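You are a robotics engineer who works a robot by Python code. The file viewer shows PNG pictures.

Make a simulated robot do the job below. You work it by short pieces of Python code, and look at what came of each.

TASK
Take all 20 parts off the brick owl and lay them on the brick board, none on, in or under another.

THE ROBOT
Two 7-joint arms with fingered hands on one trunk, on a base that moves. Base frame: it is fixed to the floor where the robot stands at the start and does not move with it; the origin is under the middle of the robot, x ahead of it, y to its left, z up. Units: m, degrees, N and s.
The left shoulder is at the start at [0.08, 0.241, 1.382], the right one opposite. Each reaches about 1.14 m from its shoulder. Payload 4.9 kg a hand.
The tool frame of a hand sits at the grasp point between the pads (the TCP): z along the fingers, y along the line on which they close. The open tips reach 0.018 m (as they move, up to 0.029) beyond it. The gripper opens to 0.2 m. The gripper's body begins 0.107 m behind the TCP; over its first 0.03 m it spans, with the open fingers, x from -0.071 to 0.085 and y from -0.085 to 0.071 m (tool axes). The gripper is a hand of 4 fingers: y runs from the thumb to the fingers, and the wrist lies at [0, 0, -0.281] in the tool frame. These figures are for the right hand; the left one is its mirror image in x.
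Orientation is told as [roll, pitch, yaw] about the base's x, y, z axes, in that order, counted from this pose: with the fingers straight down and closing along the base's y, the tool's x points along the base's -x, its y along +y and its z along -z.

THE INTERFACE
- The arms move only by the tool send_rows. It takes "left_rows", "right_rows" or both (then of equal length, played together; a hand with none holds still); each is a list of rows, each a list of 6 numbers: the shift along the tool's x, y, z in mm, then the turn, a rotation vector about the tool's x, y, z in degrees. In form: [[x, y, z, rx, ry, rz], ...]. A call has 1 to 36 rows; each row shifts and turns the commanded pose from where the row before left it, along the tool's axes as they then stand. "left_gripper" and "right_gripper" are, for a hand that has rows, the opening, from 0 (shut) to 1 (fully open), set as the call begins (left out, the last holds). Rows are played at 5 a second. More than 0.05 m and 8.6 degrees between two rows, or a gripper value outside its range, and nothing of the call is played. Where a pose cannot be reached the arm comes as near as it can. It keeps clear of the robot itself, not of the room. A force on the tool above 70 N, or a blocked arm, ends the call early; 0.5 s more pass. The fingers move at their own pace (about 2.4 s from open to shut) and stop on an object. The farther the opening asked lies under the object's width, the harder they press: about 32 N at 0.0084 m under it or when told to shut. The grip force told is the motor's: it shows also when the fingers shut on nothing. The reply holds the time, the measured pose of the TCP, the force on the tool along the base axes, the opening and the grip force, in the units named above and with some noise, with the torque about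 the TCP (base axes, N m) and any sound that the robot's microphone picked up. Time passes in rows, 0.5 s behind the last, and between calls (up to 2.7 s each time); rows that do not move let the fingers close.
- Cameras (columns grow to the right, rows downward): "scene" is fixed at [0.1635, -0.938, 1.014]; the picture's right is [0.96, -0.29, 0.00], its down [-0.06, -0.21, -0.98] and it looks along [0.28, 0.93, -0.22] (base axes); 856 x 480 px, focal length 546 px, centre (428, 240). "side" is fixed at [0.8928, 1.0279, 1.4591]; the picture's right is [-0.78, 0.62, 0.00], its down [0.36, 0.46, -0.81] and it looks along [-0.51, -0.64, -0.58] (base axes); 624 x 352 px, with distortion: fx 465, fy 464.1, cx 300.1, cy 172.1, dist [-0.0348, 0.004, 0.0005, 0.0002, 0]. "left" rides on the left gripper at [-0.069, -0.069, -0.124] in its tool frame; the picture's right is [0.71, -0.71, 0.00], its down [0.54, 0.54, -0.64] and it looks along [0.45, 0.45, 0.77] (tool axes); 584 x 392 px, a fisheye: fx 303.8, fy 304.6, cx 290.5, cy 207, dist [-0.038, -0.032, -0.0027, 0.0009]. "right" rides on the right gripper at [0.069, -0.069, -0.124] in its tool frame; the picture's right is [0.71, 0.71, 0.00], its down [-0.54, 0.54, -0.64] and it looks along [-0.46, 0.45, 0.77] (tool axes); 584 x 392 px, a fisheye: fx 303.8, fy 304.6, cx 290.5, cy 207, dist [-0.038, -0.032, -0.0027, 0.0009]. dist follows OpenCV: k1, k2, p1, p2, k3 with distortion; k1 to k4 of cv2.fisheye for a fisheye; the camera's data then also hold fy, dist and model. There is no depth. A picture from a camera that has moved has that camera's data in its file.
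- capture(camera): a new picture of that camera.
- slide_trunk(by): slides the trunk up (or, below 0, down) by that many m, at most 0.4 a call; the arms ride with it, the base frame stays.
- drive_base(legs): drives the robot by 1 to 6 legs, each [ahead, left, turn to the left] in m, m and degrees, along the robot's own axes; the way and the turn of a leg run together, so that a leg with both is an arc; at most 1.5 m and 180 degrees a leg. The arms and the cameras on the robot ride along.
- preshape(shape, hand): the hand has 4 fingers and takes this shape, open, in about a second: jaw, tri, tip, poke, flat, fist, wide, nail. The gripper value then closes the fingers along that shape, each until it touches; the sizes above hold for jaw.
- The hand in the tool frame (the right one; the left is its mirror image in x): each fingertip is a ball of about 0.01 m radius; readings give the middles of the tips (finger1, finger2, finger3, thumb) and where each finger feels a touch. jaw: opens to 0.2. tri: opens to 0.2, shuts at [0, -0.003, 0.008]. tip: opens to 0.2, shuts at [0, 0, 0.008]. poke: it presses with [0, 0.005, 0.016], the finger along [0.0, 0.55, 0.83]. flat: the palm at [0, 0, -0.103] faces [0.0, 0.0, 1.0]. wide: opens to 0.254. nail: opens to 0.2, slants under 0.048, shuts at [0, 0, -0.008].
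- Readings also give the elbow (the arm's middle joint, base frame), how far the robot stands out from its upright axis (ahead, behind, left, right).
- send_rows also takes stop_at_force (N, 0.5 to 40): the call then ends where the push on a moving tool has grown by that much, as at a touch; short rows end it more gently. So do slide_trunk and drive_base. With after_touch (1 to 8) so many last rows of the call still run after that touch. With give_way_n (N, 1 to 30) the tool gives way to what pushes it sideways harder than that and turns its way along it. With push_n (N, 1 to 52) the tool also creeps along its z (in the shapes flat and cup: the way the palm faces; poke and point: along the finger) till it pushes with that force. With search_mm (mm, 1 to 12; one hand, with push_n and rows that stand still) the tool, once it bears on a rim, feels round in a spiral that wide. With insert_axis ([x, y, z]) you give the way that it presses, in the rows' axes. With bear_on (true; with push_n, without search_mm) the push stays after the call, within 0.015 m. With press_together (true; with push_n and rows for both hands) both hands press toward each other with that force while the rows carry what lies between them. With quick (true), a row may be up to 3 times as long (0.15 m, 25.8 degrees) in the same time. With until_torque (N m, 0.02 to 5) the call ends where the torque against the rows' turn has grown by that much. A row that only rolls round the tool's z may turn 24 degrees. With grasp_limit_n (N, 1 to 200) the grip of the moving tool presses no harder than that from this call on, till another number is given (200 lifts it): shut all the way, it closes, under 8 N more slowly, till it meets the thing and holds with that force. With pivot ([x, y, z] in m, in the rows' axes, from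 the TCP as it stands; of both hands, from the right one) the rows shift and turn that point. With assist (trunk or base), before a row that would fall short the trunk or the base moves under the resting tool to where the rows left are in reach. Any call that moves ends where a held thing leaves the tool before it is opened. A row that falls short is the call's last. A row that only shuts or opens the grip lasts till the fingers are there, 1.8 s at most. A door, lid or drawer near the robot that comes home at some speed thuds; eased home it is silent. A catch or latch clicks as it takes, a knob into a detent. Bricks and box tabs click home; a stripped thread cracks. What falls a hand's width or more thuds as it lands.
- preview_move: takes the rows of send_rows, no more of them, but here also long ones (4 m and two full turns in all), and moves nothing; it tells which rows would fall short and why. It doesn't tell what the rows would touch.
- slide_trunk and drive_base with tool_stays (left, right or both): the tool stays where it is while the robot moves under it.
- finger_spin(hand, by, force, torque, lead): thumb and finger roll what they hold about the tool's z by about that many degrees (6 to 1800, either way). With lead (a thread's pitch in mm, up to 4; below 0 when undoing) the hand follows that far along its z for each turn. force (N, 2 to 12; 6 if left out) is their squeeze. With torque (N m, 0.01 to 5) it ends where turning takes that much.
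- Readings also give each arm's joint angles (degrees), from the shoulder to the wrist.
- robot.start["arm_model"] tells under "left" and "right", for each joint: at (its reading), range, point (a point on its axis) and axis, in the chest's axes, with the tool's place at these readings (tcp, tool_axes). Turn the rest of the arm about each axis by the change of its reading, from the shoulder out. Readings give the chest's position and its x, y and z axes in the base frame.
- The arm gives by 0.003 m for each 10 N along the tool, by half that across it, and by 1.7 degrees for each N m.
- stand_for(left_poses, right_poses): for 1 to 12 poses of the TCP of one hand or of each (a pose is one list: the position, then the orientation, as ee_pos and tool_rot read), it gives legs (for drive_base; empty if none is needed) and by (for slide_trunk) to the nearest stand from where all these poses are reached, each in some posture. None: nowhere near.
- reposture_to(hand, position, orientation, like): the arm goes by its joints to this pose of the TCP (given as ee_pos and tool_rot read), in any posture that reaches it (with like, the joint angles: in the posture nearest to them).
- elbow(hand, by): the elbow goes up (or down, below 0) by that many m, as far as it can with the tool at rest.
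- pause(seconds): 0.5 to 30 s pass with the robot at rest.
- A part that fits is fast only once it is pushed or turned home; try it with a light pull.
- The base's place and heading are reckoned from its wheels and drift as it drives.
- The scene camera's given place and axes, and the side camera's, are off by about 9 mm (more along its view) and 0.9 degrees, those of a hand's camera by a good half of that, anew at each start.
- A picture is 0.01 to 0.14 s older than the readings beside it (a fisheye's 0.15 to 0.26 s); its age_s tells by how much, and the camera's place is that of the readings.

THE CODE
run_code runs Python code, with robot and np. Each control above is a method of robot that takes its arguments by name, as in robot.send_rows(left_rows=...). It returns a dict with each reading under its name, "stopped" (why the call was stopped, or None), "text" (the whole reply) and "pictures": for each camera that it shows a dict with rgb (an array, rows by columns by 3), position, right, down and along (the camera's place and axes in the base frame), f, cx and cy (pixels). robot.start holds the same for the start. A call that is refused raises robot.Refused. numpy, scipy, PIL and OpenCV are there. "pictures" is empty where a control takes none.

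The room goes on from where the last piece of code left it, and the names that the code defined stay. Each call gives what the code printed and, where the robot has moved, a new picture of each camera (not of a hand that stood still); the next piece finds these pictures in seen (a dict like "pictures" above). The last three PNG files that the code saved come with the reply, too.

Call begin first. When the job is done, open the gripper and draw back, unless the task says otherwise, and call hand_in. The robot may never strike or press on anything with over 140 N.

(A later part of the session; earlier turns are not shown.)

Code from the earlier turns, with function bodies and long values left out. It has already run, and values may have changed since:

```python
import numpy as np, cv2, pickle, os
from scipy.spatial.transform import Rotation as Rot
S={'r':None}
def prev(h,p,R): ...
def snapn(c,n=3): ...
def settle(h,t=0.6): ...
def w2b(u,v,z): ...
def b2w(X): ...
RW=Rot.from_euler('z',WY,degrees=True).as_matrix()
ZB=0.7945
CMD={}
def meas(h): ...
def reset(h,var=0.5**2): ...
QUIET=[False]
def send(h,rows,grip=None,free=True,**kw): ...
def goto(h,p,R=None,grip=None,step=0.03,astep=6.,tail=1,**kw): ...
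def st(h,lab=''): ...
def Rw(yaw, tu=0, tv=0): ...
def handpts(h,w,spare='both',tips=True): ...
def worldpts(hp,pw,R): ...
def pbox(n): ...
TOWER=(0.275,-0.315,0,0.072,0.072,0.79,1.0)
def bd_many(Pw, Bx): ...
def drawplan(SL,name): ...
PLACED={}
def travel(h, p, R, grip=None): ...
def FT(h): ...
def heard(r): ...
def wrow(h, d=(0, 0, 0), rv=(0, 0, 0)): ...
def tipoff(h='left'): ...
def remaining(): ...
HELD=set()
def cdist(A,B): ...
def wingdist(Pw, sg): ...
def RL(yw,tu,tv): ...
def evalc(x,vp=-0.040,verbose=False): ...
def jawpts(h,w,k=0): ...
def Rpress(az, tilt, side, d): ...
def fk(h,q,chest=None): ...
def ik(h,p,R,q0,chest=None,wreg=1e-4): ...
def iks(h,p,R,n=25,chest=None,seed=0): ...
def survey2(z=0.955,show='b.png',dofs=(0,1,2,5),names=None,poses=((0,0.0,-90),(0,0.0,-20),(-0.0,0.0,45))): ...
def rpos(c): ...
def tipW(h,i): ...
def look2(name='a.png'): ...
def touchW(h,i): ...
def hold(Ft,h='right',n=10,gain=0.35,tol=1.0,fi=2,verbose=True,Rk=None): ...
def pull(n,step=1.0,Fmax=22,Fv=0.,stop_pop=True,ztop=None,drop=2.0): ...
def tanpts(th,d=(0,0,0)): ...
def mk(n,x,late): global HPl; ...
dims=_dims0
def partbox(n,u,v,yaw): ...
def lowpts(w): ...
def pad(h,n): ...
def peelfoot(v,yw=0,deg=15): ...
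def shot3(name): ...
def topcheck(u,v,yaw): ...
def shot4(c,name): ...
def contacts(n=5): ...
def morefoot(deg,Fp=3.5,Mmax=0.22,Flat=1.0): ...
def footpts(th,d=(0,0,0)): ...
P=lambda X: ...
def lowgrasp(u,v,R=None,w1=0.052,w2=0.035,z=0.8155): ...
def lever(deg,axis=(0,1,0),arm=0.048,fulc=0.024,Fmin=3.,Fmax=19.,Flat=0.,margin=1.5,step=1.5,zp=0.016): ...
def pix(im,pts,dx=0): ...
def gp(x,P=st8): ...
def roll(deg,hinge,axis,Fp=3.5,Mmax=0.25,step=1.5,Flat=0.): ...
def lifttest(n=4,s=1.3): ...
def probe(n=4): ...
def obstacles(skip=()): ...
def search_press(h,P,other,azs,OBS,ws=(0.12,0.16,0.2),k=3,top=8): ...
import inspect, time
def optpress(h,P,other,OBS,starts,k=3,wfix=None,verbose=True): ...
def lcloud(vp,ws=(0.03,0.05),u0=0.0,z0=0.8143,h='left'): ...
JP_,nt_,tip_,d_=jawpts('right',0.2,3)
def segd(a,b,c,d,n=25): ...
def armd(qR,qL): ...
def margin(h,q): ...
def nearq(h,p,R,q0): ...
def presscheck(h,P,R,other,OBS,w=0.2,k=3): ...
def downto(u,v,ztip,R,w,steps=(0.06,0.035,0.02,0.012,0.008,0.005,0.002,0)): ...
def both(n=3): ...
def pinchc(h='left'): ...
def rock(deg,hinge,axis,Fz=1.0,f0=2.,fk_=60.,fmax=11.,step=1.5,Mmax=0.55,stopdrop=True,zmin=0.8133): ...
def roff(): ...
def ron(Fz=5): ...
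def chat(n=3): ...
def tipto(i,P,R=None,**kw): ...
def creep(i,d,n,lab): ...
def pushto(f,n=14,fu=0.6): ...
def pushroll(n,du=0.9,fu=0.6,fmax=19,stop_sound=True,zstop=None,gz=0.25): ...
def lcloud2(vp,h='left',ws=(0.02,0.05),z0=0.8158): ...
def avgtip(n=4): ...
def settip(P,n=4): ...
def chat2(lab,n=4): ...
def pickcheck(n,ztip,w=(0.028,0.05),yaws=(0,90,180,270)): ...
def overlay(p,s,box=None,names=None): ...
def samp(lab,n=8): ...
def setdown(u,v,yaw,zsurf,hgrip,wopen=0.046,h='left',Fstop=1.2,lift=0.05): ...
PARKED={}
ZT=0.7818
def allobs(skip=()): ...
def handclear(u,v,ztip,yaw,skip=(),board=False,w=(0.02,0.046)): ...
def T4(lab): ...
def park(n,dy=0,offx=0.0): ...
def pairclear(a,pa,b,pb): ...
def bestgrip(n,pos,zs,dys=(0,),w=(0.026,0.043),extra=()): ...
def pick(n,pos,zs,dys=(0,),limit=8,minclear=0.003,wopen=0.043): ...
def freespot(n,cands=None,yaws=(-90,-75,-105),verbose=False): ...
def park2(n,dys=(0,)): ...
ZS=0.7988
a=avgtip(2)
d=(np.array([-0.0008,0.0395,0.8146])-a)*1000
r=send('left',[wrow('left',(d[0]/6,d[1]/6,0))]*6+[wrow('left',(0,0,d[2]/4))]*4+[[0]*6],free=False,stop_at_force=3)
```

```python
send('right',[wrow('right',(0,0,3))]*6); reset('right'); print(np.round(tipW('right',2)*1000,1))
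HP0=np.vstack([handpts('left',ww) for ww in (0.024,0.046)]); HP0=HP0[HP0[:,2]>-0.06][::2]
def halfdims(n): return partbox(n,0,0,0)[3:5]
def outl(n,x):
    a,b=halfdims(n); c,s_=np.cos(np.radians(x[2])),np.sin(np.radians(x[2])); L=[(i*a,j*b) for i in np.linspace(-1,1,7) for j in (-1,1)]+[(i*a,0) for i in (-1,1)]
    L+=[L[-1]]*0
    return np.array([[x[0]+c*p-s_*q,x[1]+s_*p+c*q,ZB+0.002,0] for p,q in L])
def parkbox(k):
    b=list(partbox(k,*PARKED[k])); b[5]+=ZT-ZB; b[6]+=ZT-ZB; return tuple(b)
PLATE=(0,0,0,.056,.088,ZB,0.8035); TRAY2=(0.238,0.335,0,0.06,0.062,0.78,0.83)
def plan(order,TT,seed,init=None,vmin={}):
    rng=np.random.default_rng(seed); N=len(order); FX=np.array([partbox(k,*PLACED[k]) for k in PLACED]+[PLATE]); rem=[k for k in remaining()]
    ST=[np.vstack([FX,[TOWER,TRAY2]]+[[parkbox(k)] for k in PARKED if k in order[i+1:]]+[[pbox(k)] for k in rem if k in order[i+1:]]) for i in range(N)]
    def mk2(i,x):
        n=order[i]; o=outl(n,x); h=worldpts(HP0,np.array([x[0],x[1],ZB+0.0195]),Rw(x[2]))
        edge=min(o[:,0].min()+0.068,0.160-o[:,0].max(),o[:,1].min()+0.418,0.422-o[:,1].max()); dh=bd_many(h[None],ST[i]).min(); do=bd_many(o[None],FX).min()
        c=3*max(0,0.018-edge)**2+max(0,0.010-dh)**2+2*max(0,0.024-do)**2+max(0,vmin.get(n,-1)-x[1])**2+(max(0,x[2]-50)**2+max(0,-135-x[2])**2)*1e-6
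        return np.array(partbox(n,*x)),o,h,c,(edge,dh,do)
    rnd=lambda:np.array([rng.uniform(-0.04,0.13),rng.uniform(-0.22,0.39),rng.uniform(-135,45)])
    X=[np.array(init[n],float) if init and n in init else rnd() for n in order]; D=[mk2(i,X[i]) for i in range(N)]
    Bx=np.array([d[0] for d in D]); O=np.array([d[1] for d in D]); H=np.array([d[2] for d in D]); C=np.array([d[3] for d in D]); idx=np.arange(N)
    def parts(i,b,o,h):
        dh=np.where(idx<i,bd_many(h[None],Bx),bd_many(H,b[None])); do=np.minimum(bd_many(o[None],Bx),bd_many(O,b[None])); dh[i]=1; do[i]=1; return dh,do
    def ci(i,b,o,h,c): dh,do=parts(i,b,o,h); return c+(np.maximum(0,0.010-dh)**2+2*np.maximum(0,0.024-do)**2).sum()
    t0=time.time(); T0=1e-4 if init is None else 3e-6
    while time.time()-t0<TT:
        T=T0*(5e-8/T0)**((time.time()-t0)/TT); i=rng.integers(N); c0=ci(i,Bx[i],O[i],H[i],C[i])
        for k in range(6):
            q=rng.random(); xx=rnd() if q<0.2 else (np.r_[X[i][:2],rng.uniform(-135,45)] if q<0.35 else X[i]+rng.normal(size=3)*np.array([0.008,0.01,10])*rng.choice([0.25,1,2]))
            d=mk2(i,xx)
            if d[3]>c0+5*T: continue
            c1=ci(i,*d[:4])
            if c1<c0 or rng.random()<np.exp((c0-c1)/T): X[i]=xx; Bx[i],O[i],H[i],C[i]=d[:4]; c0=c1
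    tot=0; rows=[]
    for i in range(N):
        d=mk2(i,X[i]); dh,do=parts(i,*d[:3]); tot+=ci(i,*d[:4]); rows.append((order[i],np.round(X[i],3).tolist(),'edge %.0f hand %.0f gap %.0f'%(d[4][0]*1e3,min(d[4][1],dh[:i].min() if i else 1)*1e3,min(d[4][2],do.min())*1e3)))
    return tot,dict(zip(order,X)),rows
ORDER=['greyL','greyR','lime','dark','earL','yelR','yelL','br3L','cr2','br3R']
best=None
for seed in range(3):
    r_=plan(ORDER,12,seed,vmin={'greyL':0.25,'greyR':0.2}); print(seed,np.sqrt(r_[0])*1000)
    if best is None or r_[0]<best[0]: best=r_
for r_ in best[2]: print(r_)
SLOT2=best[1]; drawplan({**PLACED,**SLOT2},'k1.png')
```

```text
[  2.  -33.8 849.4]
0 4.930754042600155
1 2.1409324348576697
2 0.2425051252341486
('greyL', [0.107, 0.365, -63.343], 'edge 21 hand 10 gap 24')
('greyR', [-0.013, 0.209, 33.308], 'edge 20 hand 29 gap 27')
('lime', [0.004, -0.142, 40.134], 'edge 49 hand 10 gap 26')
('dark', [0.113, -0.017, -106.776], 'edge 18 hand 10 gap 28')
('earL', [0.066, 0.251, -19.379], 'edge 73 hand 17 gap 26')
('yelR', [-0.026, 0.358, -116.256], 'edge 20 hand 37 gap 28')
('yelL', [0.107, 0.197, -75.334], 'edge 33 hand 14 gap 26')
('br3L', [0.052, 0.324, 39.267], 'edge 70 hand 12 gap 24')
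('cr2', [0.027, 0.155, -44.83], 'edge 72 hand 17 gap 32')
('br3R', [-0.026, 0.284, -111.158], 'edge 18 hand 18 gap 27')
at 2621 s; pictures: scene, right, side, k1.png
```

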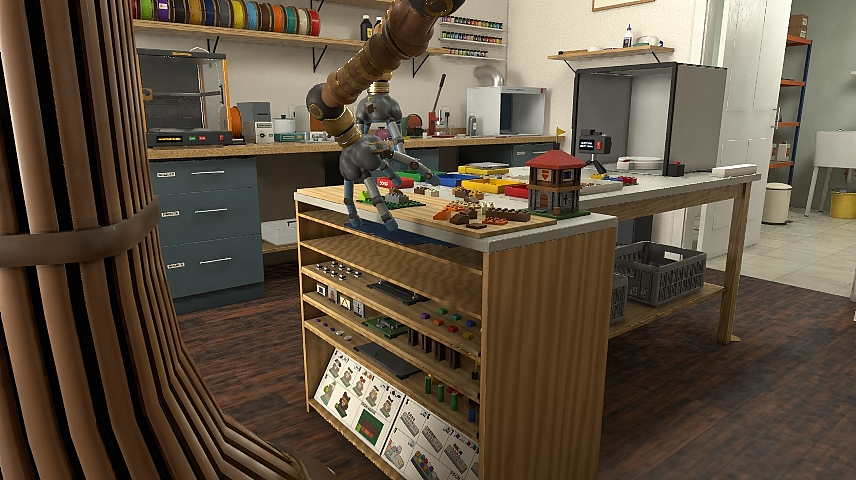

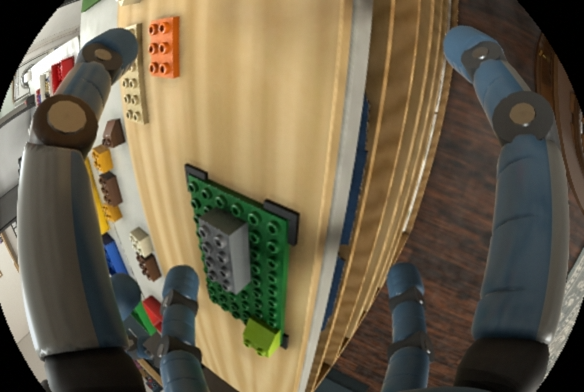

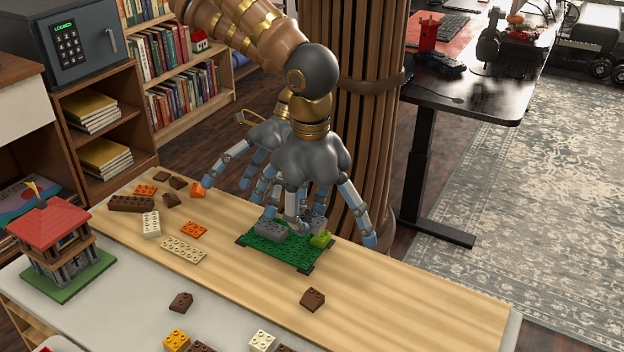

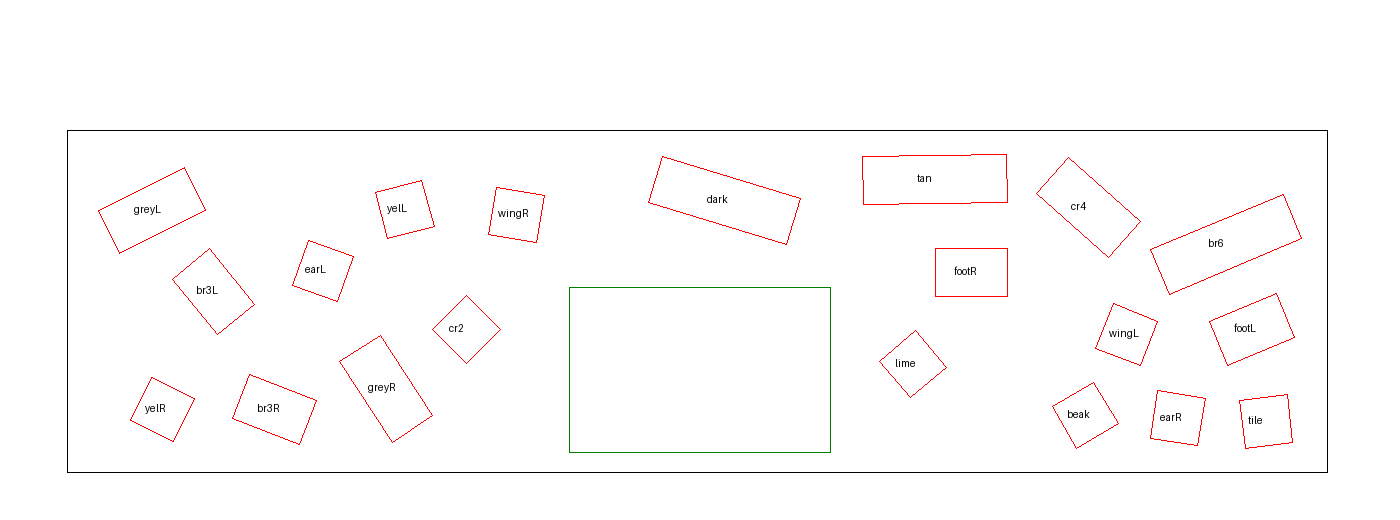

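```python
ini=dict(SLOT2); ini['lime'],ini['cr2']=SLOT2['cr2'],SLOT2['lime']
ORDER=['greyL','lime','greyR','dark','earL','yelR','yelL','br3L','cr2','br3R']
b_=plan(ORDER,15,5,init=ini,vmin={'greyL':0.25,'lime':0.15}); print(np.sqrt(b_[0])*1000)
for r_ in b_[2]: print(r_)
SLOT2=b_[1]
def lay(n,slot,hgrip,offx=0.0,extra=0.0,Fstop=1.0,wopen=0.045,zsurf=None,h='left'):
    u,v,yaw=slot; zsurf=ZB if zsurf is None else zsurf; R=Rw(yaw); c=CMD[h]; ex=RW.T@R[:,0]; ey=RW.T@R[:,1]; P=np.array([u,v,0])-ex*offx-ey*tipoff(h)
    goto(h,np.r_[c['p'][:2],max(c['p'][2],0.895)],step=0.015); goto(h,w2b(P[0],P[1],0.895),R,step=0.025,astep=7)
    z0=zsurf+hgrip+0.008+extra; 
    for dz,s_ in ((0.02,0.015),(0.004,0.005)):
        r=goto(h,w2b(P[0],P[1],z0+dz),R,step=s_,stop_at_force=3)
        if r['stopped']: st(h,'touched early'); return False
    QUIET[0]=True; o=[]
    for i in range(10+int(extra*1000)):
        send(h,[wrow(h,(0,0,-1.0))]+[[0]*6]*3,free=False); f=FT(h)[0][2]; o.append(round(float(f),1))
        if f>Fstop: break
    print('down',o,'tip above surface %.1f'%((pinchc(h)[2]-zsurf)*1000),'w %.1f'%(S['r'][h+'_grip_width']*1000))
    if f<=Fstop: QUIET[0]=False; return False
    if f>1.5: send(h,[wrow(h,(0,0,0.3*(f-1)))]+[[0]*6],free=False)
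    send(h,[[0]*6]*4,grip=wopen/0.2,free=False); hs=heard(S['r']); send(h,[wrow(h,(0,0,4))]*3+[wrow(h,(0,0,12))]*5,free=False); QUIET[0]=False; st(h,str(hs+heard(S['r'])))
    PLACED[n]=np.array(slot,float); PARKED.pop(n,None); HELD.discard(n); reset(h); return True
print('tool x in W',np.round(RW.T@CMD['left']['R'][:,0],2))
if b_[0]<1e-5:
    sx=np.sign((RW.T@CMD['left']['R'][:,0])[1])
    print(lay('greyL',SLOT2['greyL'],0.013,offx=-0.004*sx,extra=0.007,Fstop=2.6))
    settle('left',0.5); overlay(snapn('left',2),3,(130,30,450,330),names=['greyL']).save('k2.png')
```

```text
0.0950658803720629
('greyL', [0.107, 0.367, -64.318], 'edge 19 hand 10 gap 25')
('lime', [0.028, 0.151, 13.556], 'edge 76 hand 14 gap 31')
('greyR', [-0.008, 0.218, -8.483], 'edge 26 hand 14 gap 28')
('dark', [0.114, -0.009, -105.2], 'edge 18 hand 10 gap 30')
('earL', [0.085, 0.269, -41.892], 'edge 52 hand 11 gap 45')
('yelR', [-0.026, 0.375, -27.77], 'edge 20 hand 12 gap 26')
('yelL', [0.112, 0.181, -104.621], 'edge 28 hand 16 gap 26')
('br3L', [0.04, 0.354, 27.108], 'edge 43 hand 13 gap 25')
('cr2', [-0.004, -0.201, -129.449], 'edge 42 hand 16 gap 24')
('br3R', [-0.01, 0.289, -104.771], 'edge 37 hand 15 gap 25')
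tool x in W [ 0.  1. -0.]
down [0.0, -0.1, -0.3, -0.2, -0.0, -0.1, 0.0, -0.5, -0.3, -0.3, -0.3, 0.4, 0.9, 1.7, 2.4, 3.8] tip above surface 10.0 w 26.9
[] t=2649.1 cmd=[104.3 370.8 883.1] W=[103.9 369.5 883.6] rpy=[ -0.4  -0.2 -64.3] F=[-0.6  1.  -0.3] T=[0.   0.   0.01] w=44.8 g=0.0 touch=None
True
at 2650 s; pictures: scene, left, side, k2.png
```

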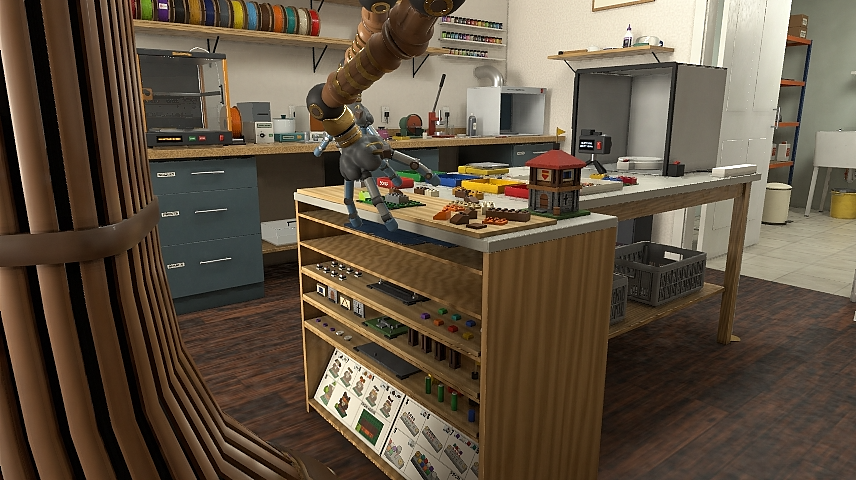

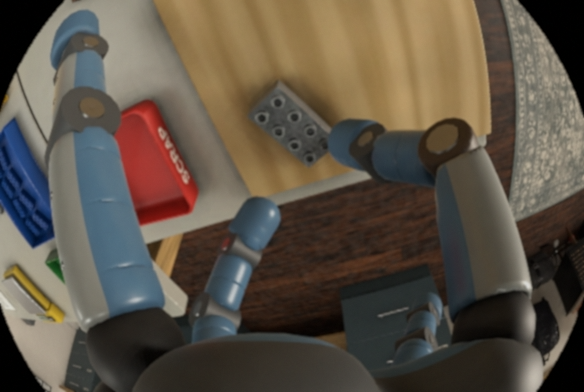

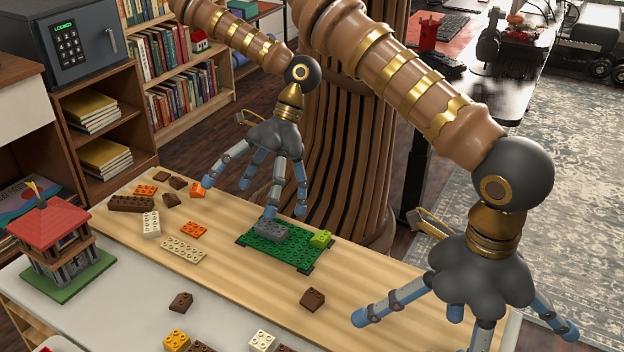

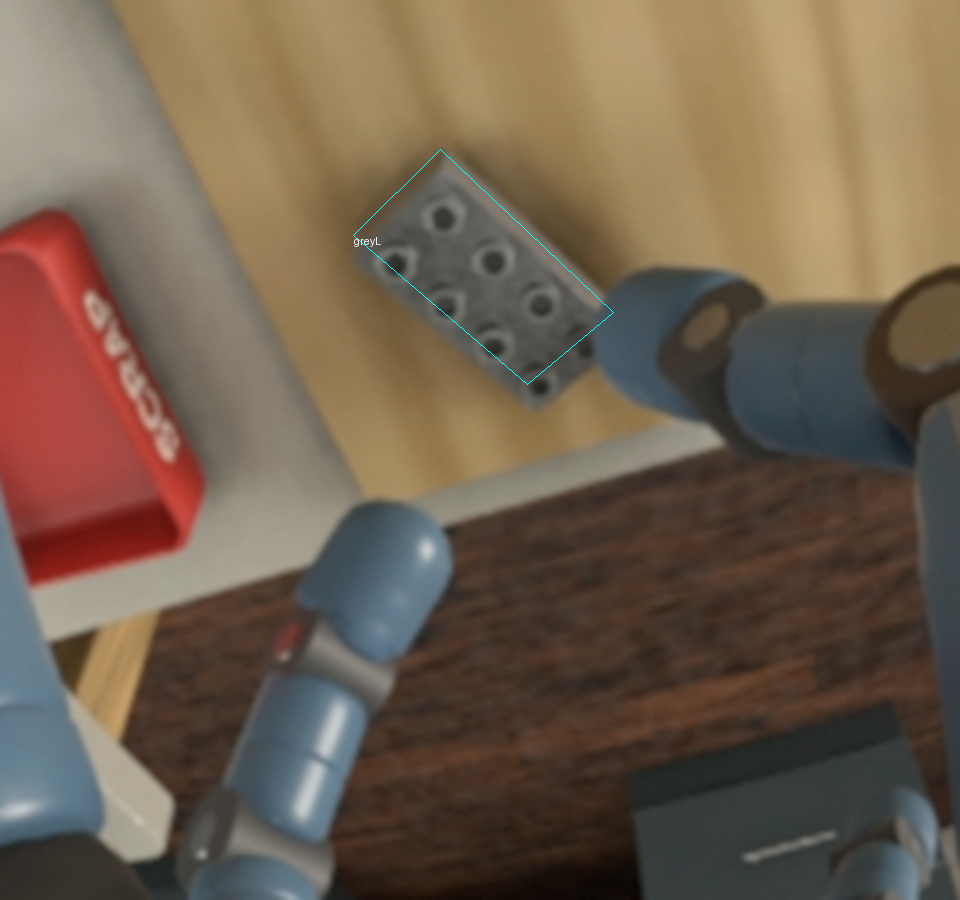

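```python
def lcloud3(u,v,z0=0.8138,yaw=-90,ws=(0.024,0.046)):
    return np.vstack([worldpts(np.vstack([handpts('left',w),[[0,0,-.281,.06]]]),np.array([u,v,z0+0.008+dz]),Rw(yaw)) for w in ws for dz in (0,0.012,0.035)])[::2]
OBS=np.vstack([obstacles()]+[[parkbox(k)] for k in PARKED]); print(remaining())
LC=lcloud3(-0.032,0.070); print('hand clear of parts',round(handclear(-0.032,0.070,0.8138,-90,('lime',))*1000,1),min(bd_many(worldpts(handpts('left',w),np.array([-0.032,0.07,0.8218]),Rw(-90))[None],np.array([pbox('greyR')])).min() for w in (0.024,0.046)))
st0=[(38,29,-27,.195),(70,20,-15,.195),(10,25,-25,.195),(90,10,0,.19)]
for P_ in ([0,-0.016,0.826],[0,-0.032,0.826],[0,0.016,0.810],[0.016,0.032,0.810]): optpress('right',P_,LC,OBS,st0)
```

```text
['greyR', 'lime']
hand clear of parts -1.2 0.003999999999999972
  P [  0. -16. 826.] [ 18.2  18.2  18.6  93.8  -8.4   8.9 151.5]
  P [  0. -16. 826.] [  8.8   8.8   8.8  20.8  26.3 -47.6 200. ]
  P [  0. -32. 826.] [ 10.1  10.1  18.   95.8  -4.7   5.5 141.6]
  P [  0. -32. 826.] [ 10.1  10.1  10.5  81.2   3.3   3.1 136.5]
  P [  0.  16. 810.] [ 21.1  21.1  21.1  39.4  26.6 -32.5 200. ]
  P [  0.  16. 810.] [ 21.1  21.1  21.1  38.7  26.7 -32.6 200. ]
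  P [ 16.  32. 810.] [ 10.8  10.8  10.8  38.2  26.4 -27.5 200. ]
  P [ 16.  32. 810.] [ 10.8  10.8  10.8  38.4  26.4 -27.5 200. ]
at 2650 s; pictures: none, as the robot has not moved
```

```python
RP=Rpress(39,26.5,-32,d_); PP0=np.array([-0.0005,0.0165,0.8105])
goto('right',rpos(PP0+[0,0,0.038]),RP,step=0.012,astep=2); goto('right',rpos(PP0+[0,0,0.018]),RP,step=0.006,stop_at_force=3)
ron(18); print(chat())
travel('left',w2b(-0.0325,0.070,0.87),Rw(-90),grip=0.225); reset('left')
ok=downto(-0.0325,0.070,0.8165,Rw(-90),0.045,steps=(0.05,0.035,0.025,0.015,0.008,0.004,0))
if ok:
    a=avgtip(4); print(np.round(a*1000,1)); send('left',[wrow('left',(0,0,float(np.clip(814.4-a[2]*1000,-2.6,-1.6))))]+[[0]*6]*2,free=False)
    send('left',[[0]*6]*6,grip=0.0,grasp_limit_n=8,free=False); probe(1); both(1)
shot4((-0.03,0.06,0.81),'k3.png')
```

```text
right on [-0.5 -0.2 17.5] [  0.2  18.  808.5]
False
at t=2677.6 cmd=[-32.4  70.  824.7] W=[-31.8  69.7 826. ] rpy=[  0.   0. -90.] F=[0.2 0.1 0.2] T=[-0.   -0.01  0.  ] w=44.8 g=0.1 touch=None
[-32.9  70.7 817.8]
   w 28.2 g 8.2 gap 25.5 tipz [8.5 7.4] F [ 0.2 -0.2  0.1] T [ 0.01 -0.03 -0.04] [None, array([-16.4,  70.1, 815.3]), None, array([-48.9,  70.1, 815.1])] []
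  R [ 0.1 -0.6 18.7] [ 0.5 -0.8 18.3] [ 1.69 -1.34 -0.05] [ -0.6  17.5 809. ] [  4.5  24.8 803.5] | L [0.7 0.  0.2] [0.2 0.2 0.9] [-0.02  0.01 -0.01] [-55.5  69.7 815.5] [-48.2  69.1 815.1] [-16.3  69.7 814.7]
at 2685 s; pictures: scene, right, left, side, k3.png
```

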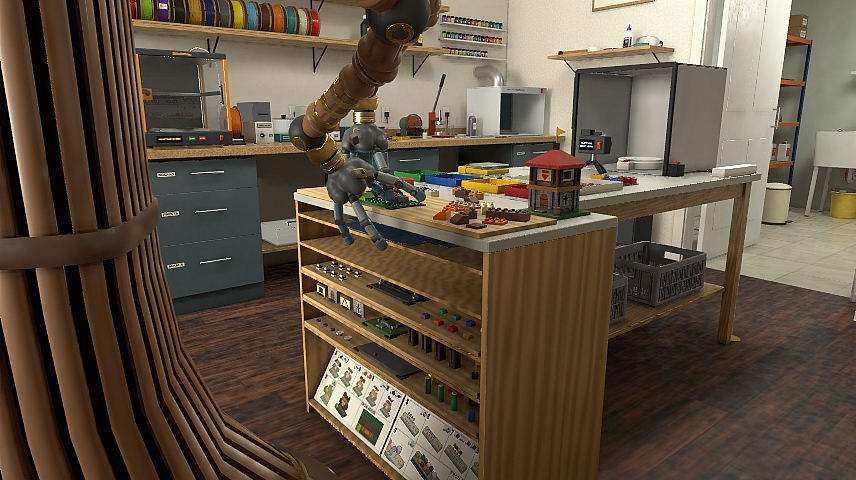

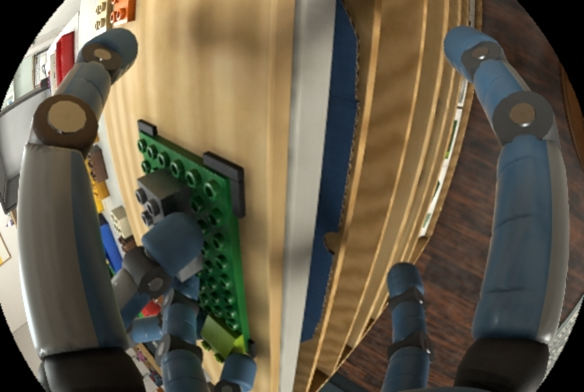

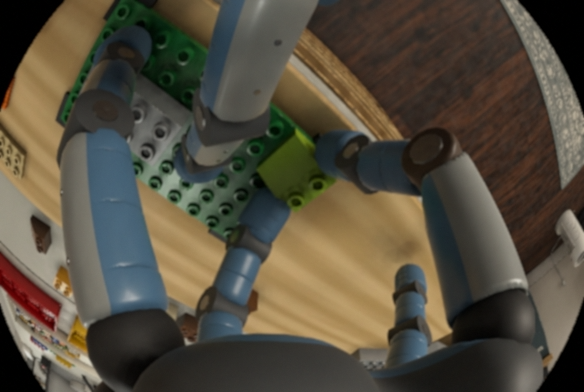

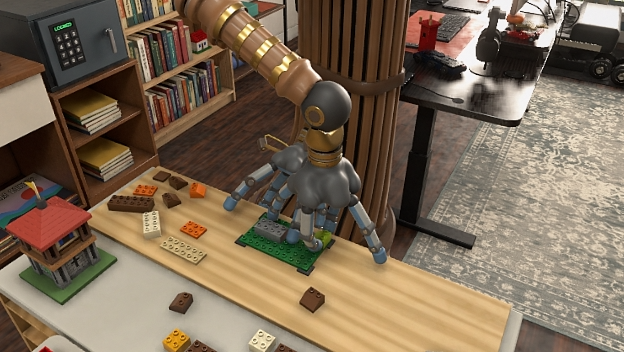

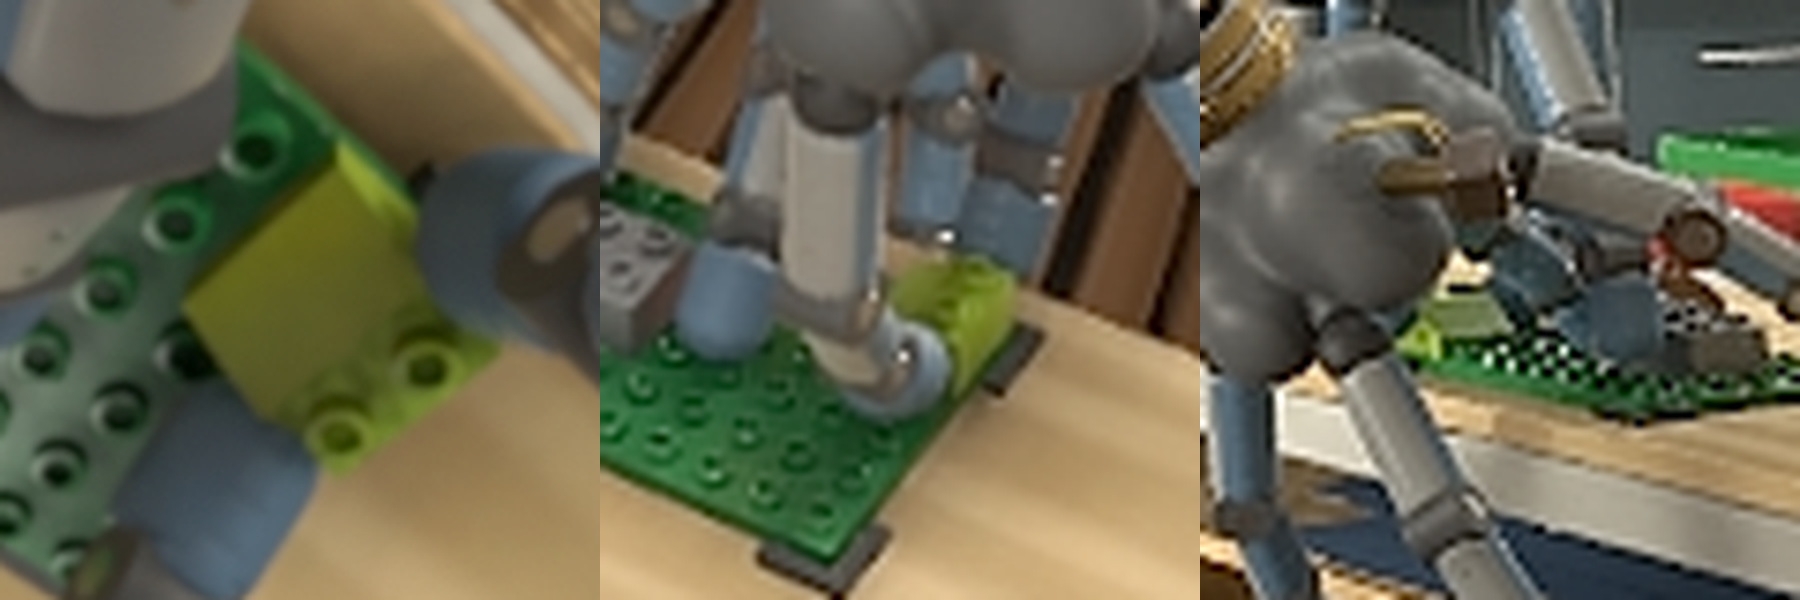

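```python
send('left',[[0]*6]*2,grip=0.2,free=False); send('left',[wrow('left',(0,0,-1.4))]+[[0]*6]*2,free=False)
send('left',[[0]*6]*6,grip=0.0,grasp_limit_n=8,free=False); probe(1)
if S['r']['left_grip_width']<0.0305:
    send('left',[[0]*6]*3,grip=0.0,grasp_limit_n=24,free=False); probe(1)
    pull(14,step=1.0,Fmax=12,stop_pop=False,ztop=ZS+0.028,drop=12); both(1)
shot4((-0.03,0.06,0.815),'k4.png')
```

```text
w 27.5 g 8.4 gap 25.7 tipz [8.3 8. ] F [-1.1  1.   0.1] T [-0.01  0.01 -0.01] [None, array([-16.6,  70. , 813.1]), None, array([-49.3,  69.8, 813. ])] []
   w 27.3 g 24.4 gap 23.2 tipz [7.2 8.1] F [-2.4  1.8 -0.5] T [0.01 0.02 0.02] [None, array([-16.3,  70.7, 812.5]), None, array([-48.3,  70. , 812.7])] []
  pull [-1.5  0.6  0. ] R [ 1.7  0.3 18.6] w 27.3 tips [ 22.    7.2 -21.2   8.1] z>seam 15.2 [-17.2  70.2 813.2] [-48.9  70.2 813. ]  
  pull [ 0.4  0.7 -2.6] R [ 0.2 -0.6 18.7] w 27.2 tips [ 22.    7.2 -21.2   8.1] z>seam 15.4 [-16.3  69.8 813.7] [-47.7  70.2 812.9]  
  pull [ 0.7 -0.  -5.8] R [ 0.1 -0.2 18.6] w 27.2 tips [ 22.    7.2 -21.2   8.1] z>seam 15.5 [-16.6  69.9 813.9] [-48.6  69.8 813.7]  
  pull [ 1.5 -0.9 -7.9] R [ 0.6 -0.8 18.9] w 27.2 tips [ 22.    7.2 -21.2   8.1] z>seam 15.9 [-16.9  70.9 813.9] [-48.2  70.3 814. ] heard: pop 
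  pull [ 2.  -1.5 -8.6] R [-0.1 -0.6 18.7] w 27.1 tips [ 22.5   8.5 -21.2   8.1] z>seam 16.0 [-17.1  69.7 814.3] [-48.7  69.6 813.9]  
  pull [ 2.  -1.4 -8.6] R [ 0.1 -0.6 18.8] w 27.1 tips [ 22.5   8.5 -21.2   8.1] z>seam 17.0 [-16.6  70.6 815.3] [-49.2  70.3 815.9]  
  pull [-0.1 -0.2 -0. ] R [ 0.5 -0.4 18.7] w 27.3 tips [ 21.6   6.9 -21.2   8.1] z>seam 21.4 [-16.5  71.  821. ] [-48.2  70.3 820.7]  
  pull [-0.1 -0.   0.1] R [ 0.2 -0.4 19. ] w 27.3 tips [ 21.6   6.9 -21.2   8.1] z>seam 22.4 [-16.   70.3 821. ] [-47.3  70.7 820.2]  
  pull [0.2 0.4 0. ] R [ 0.5 -0.2 18.3] w 27.3 tips [ 21.6   6.9 -21.2   8.1] z>seam 23.4 [-17.8  69.6 821.9] [-49.7  70.6 821.5]  
  pull [-0.2  0.1 -0.1] R [ 1.1  0.4 18.8] w 27.3 tips [ 21.6   6.9 -21.2   8.1] z>seam 24.3 [-17.7  69.9 823.2] [-49.5  69.6 821.8]  
  pull [ 0.2 -0.2 -0. ] R [ 0.4  0.  18.5] w 27.3 tips [ 21.6   6.9 -21.2   8.1] z>seam 25.4 [-16.4  69.4 824.6] [-47.9  69.  824. ]  
  pull [-0.5 -0.1  0.4] R [ 0.7 -0.7 19.1] w 27.3 tips [ 21.6   6.9 -21.2   8.1] z>seam 26.5 [-15.9  69.8 826.5] [-47.8  69.8 824.6]  
  pull [-0.1  0.4  0.3] R [ 0.  -0.6 18.6] w 27.3 tips [ 21.6   6.9 -21.2   8.1] z>seam 27.5 [-17.1  70.1 827.7] [-48.2  70.1 826. ]  
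  pull [-0.2  0.2  0. ] R [ 0.8 -0.5 18.1] w 27.3 tips [ 21.6   6.9 -21.2   8.1] z>seam 28.4 [-16.2  70.3 826.4] [-48.5  70.3 826.8]  
  R [-0.  -0.2 18.6] [ 0.5 -0.3 18.9] [ 1.71 -1.29 -0.1 ] [ -0.5  17.6 809. ] [  5.   25.2 802.7] | L [-0.2 -0.1  0.1] [0.6 0.4 0.2] [ 0.01  0.01 -0.01] [-53.6  70.1 826. ] [-48.9  69.3 825.7] [-16.7  70.  826.5]
at 2702 s; pictures: scene, left, side, k4.png
```

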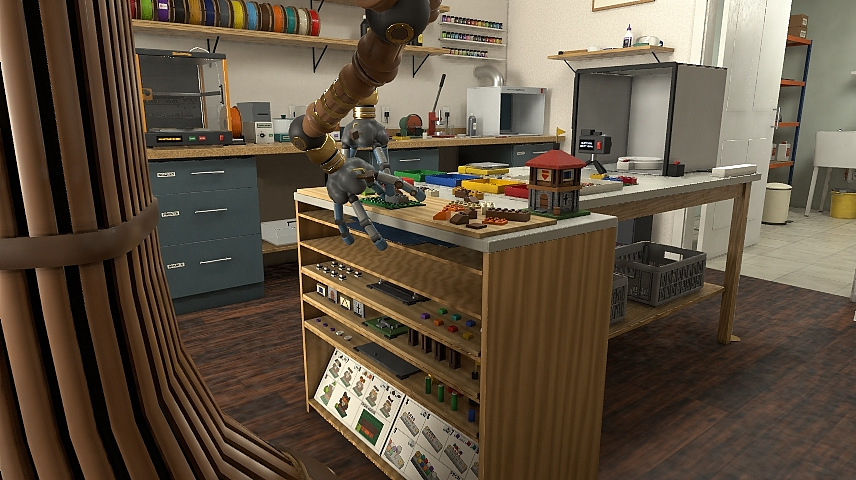

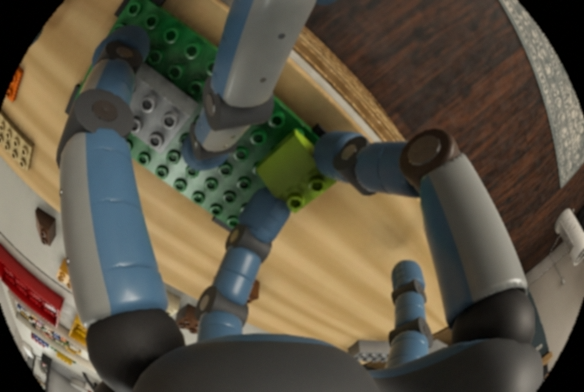

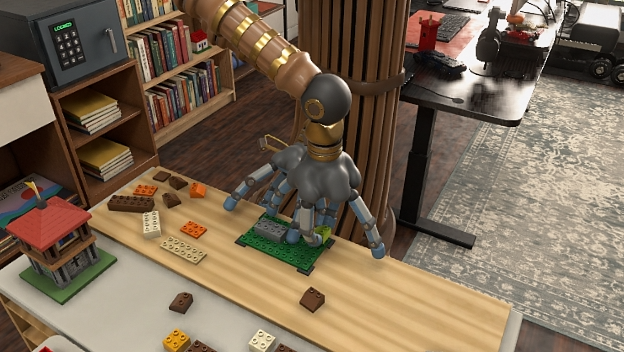

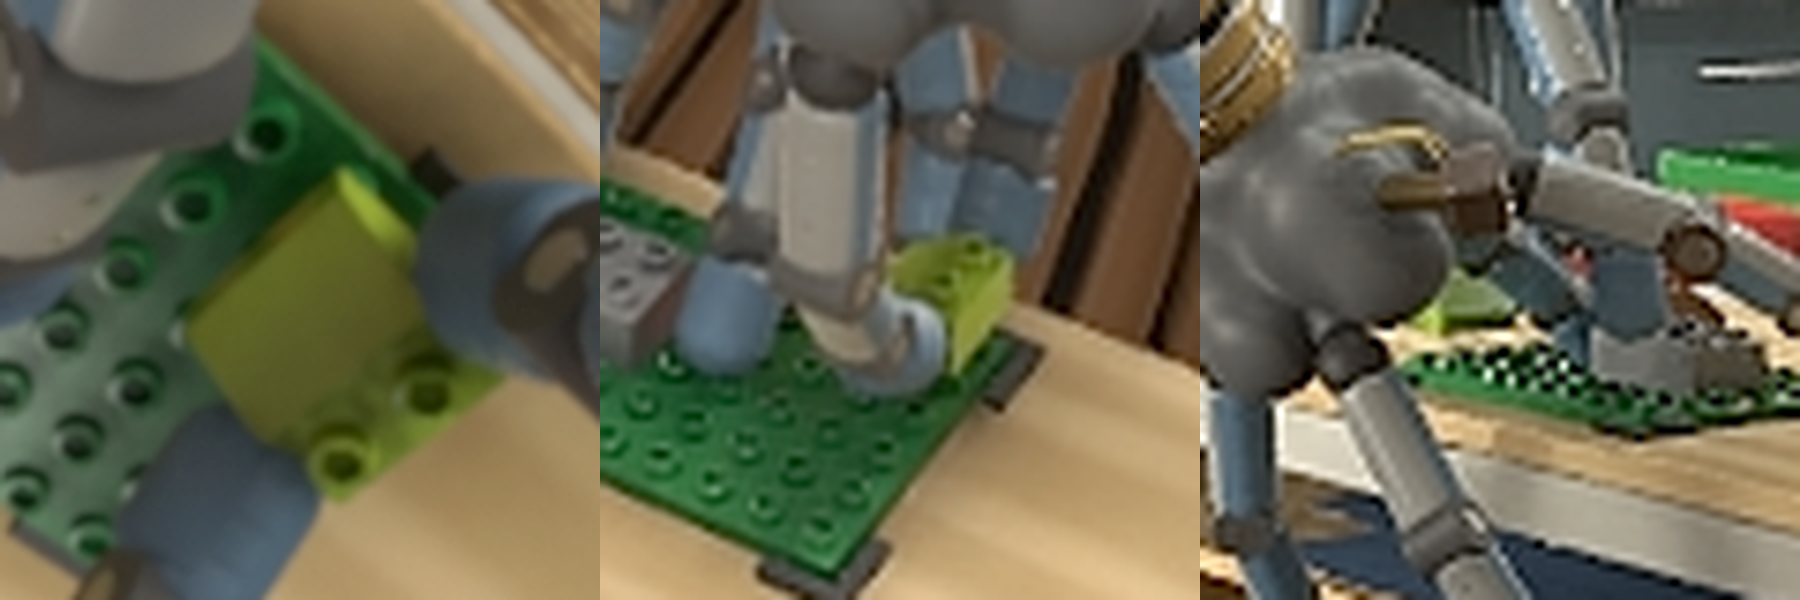

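```python
send('left',[wrow('left',(0,0,4))]*3+[[0]*6]*2,grip=0.0,grasp_limit_n=10,free=False); HELD.add('lime')
def rcloud():
    p,R=meas('right'); return worldpts(jawpts('right',0.2,3)[0],b2w(p),R)
def lpath(poses,w=0.028,n=6):
    RC=rcloud(); hp=np.vstack([handpts('left',w),[[0,0,-.281,.06]]])[::2]; p0,R0=b2w(CMD['left']['p']),CMD['left']['R']; o=[]
    for p1,R1 in poses:
        rv=Rot.from_matrix(R0.T@R1).as_rotvec(); o.append(round(min(cdist(worldpts(hp,p0+(np.array(p1)-p0)*t,R0@Rot.from_rotvec(rv*t).as_matrix()),RC) for t in np.linspace(0,1,n))*1000,1)); p0,R0=np.array(p1),R1
    return o
roff(); send('right',[wrow('right',(0,0,3))]*3); reset('right'); print(np.round(tipW('right',2)*1000,1))
u,v,y=SLOT2['lime']; c=b2w(CMD['left']['p'])
cl=lpath([((c[0],c[1]+0.01,0.895),Rw(-90)),((0.02,0.15,0.895),Rw(-90)),((u,v,0.895),Rw(y)),((u,v,0.815),Rw(y))]); print(cl)
if min(cl)>6:
    goto('left',w2b(c[0],c[1]+0.01,0.895),Rw(-90),step=0.012); goto('left',w2b(0.02,0.15,0.895),Rw(-90),step=0.02)
    print(lay('lime',SLOT2['lime'],0.0138,offx=-0.006,Fstop=1.0))
    settle('left',0.5); overlay(snapn('left',2),3,(130,30,450,330),names=['lime','wingR']).save('k5.png')
```

```text
right off [  1.3  16.  818.9] [ 0.  -0.4 -0.2]
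[  2.4  15.8 826.5]
[np.float64(20.0), np.float64(18.1), np.float64(33.8), np.float64(65.0)]
down [-0.0, -0.2, -0.2, -0.6, 0.2, 2.4] tip above surface 13.0 w 26.4
[] t=2735.2 cmd=[ 21.9 149.4 886.8] W=[ 22.  149.9 886.3] rpy=[ 0.1  0.1 13.6] F=[ 0.3 -0.6  0.1] T=[-0.   -0.03  0.  ] w=43.3 g=0.0 touch=None
True
at 2736 s; pictures: scene, right, left, side, k5.png
```

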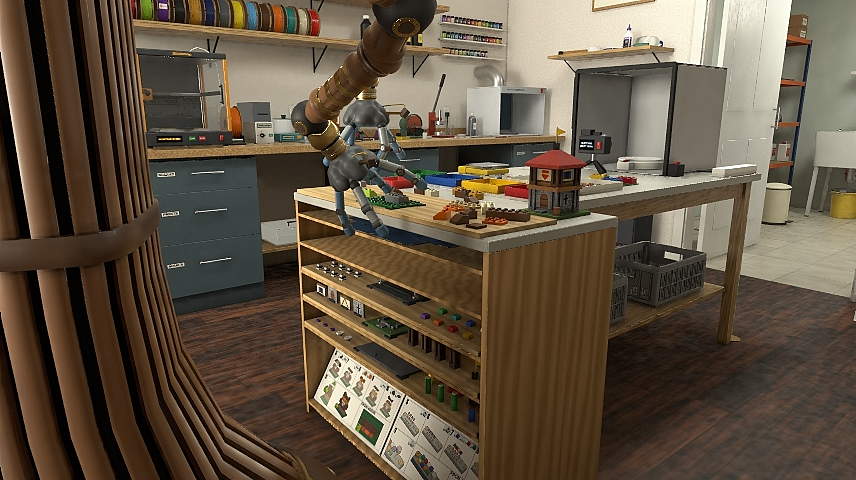

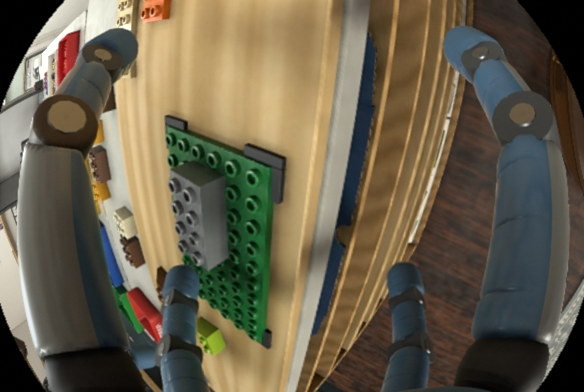

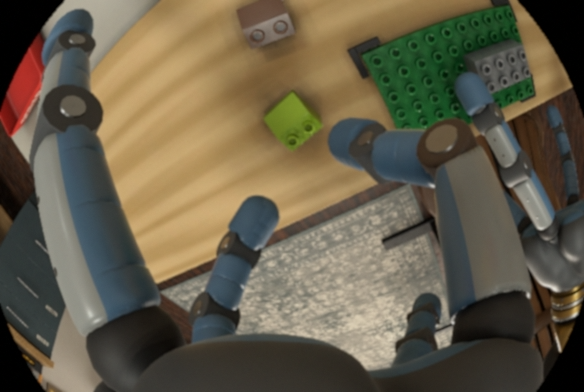

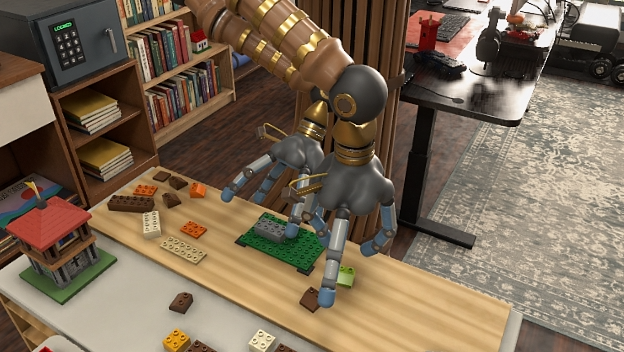

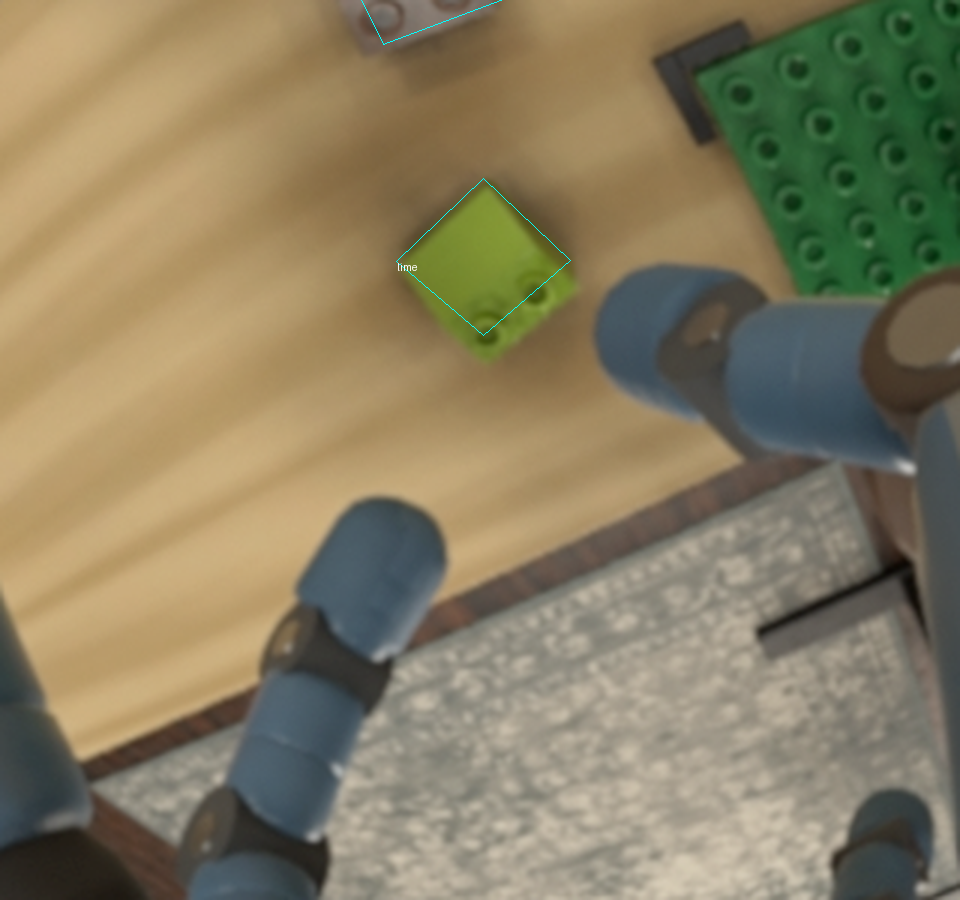

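```python
OBS=np.vstack([obstacles()]+[[parkbox(k)] for k in PARKED]); print(remaining())
def lcloud4(pts,ws=(0.024,0.046),dzs=(0,0.02,0.045,0.075)):
    return np.vstack([worldpts(np.vstack([handpts('left',w),[[0,0,-.281,.06]]]),np.array([u,v,0.822+dz]),Rw(-90)) for u,v in pts for w in ws for dz in dzs])[::3]
LC=lcloud4([(0,-0.013),(0,-0.039)])
st0=[(39,26,-32,.195),(10,20,-25,.195),(-10,10,0,.195),(-25,10,15,.19)]
for P_ in ([0,0.032,0.809],[0,0.048,0.809],[-0.016,0.032,0.809]): optpress('right',P_,LC,OBS,st0)
print([round(handclear(0,v,0.8138,-90,('greyR',))*1000,1) for v in (-0.013,-0.039)])
```

```text
['greyR']
  P [  0.  32. 809.] [ 20.2  20.2  20.2 -36.2  23.4  30.3 200. ]
  P [  0.  32. 809.] [ 16.9  16.9  16.9  23.6  28.9 -32.6 200. ]
  P [  0.  48. 809.] [  5.8   5.8  18.3 -17.8  18.3  28.9 185. ]
  P [  0.  48. 809.] [  5.8   5.8   7.1  -0.4  19.8  14.2 200. ]
  P [-16.  32. 809.] [ 24.3  24.3  24.4  27.1  28.2 -36.4 200. ]
  P [-16.  32. 809.] [ 24.3  24.3  24.3  26.9  28.5 -36.4 200. ]
[np.float64(-1.2), np.float64(-1.2)]
at 2736 s; pictures: none, as the robot has not moved
```

```python
print(lpath([((0.09,0.13,0.92),Rw(10)),((0.09,0.08,0.92),Rw(-90))],w=0.045))
goto('left',w2b(0.09,0.13,0.92),Rw(10),step=0.02); goto('left',w2b(0.09,0.08,0.92),Rw(-90),step=0.02,astep=7)
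RP=Rpress(27,28,-36,d_); PP0=np.array([-0.0165,0.0325,0.8105])
print(prev('right',rpos(PP0+[0,0,0.02]),RP).split('\n')[0] if isinstance(prev('right',rpos(PP0+[0,0,0.02]),RP),str) else '')
goto('right',rpos(PP0+[0,0,0.02]),RP,step=0.008,astep=2,stop_at_force=3); st('right')
print(S['r']['left_elbow'],S['r']['right_elbow'],armd(np.array(S['r']['right_joint angles']),np.array(S['r']['left_joint angles']))[0].min())
ron(24); print(chat())
cl=lpath([((0.05,-0.013,0.90),Rw(-90)),((0.0,-0.013,0.89),Rw(-90)),((0,-0.013,0.822),Rw(-90)),((0,-0.039,0.822),Rw(-90))],w=0.045); print(cl)
qL=nearq('left',w2b(0,-0.039,0.822),Rw(-90),S['r']['left_joint angles']); print(armd(np.array(S['r']['right_joint angles']),qL))
```

```text
[np.float64(81.3), np.float64(83.1)]
every row is in reach
 t=2742.8 cmd=[-95.2 -36.3 794.4] W=[-95.9 -35.9 794.4] rpy=[-39.  -22.8  43.9] F=[ 0.8 -0.5 -0.9] T=[0.01 0.02 0.01] w=198.9 g=0.1 touch=None
[0.5269, 0.2126, 1.4107] [0.3519, 0.054, 1.1844] 0.27
right on [ 0.8 -0.1 24.2] [-16.3  33.4 807. ]
False
[np.float64(74.9), np.float64(47.4), np.float64(24.4), np.float64(24.4)]
(array([[0.223, 0.251, 0.416],
       [0.223, 0.251, 0.285],
       [0.454, 0.298, 0.205]]), array([0.3344, 0.0592, 1.1753]), array([0.5081, 0.1122, 1.3677]))
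at 2761 s; pictures: scene, right, left, side
```

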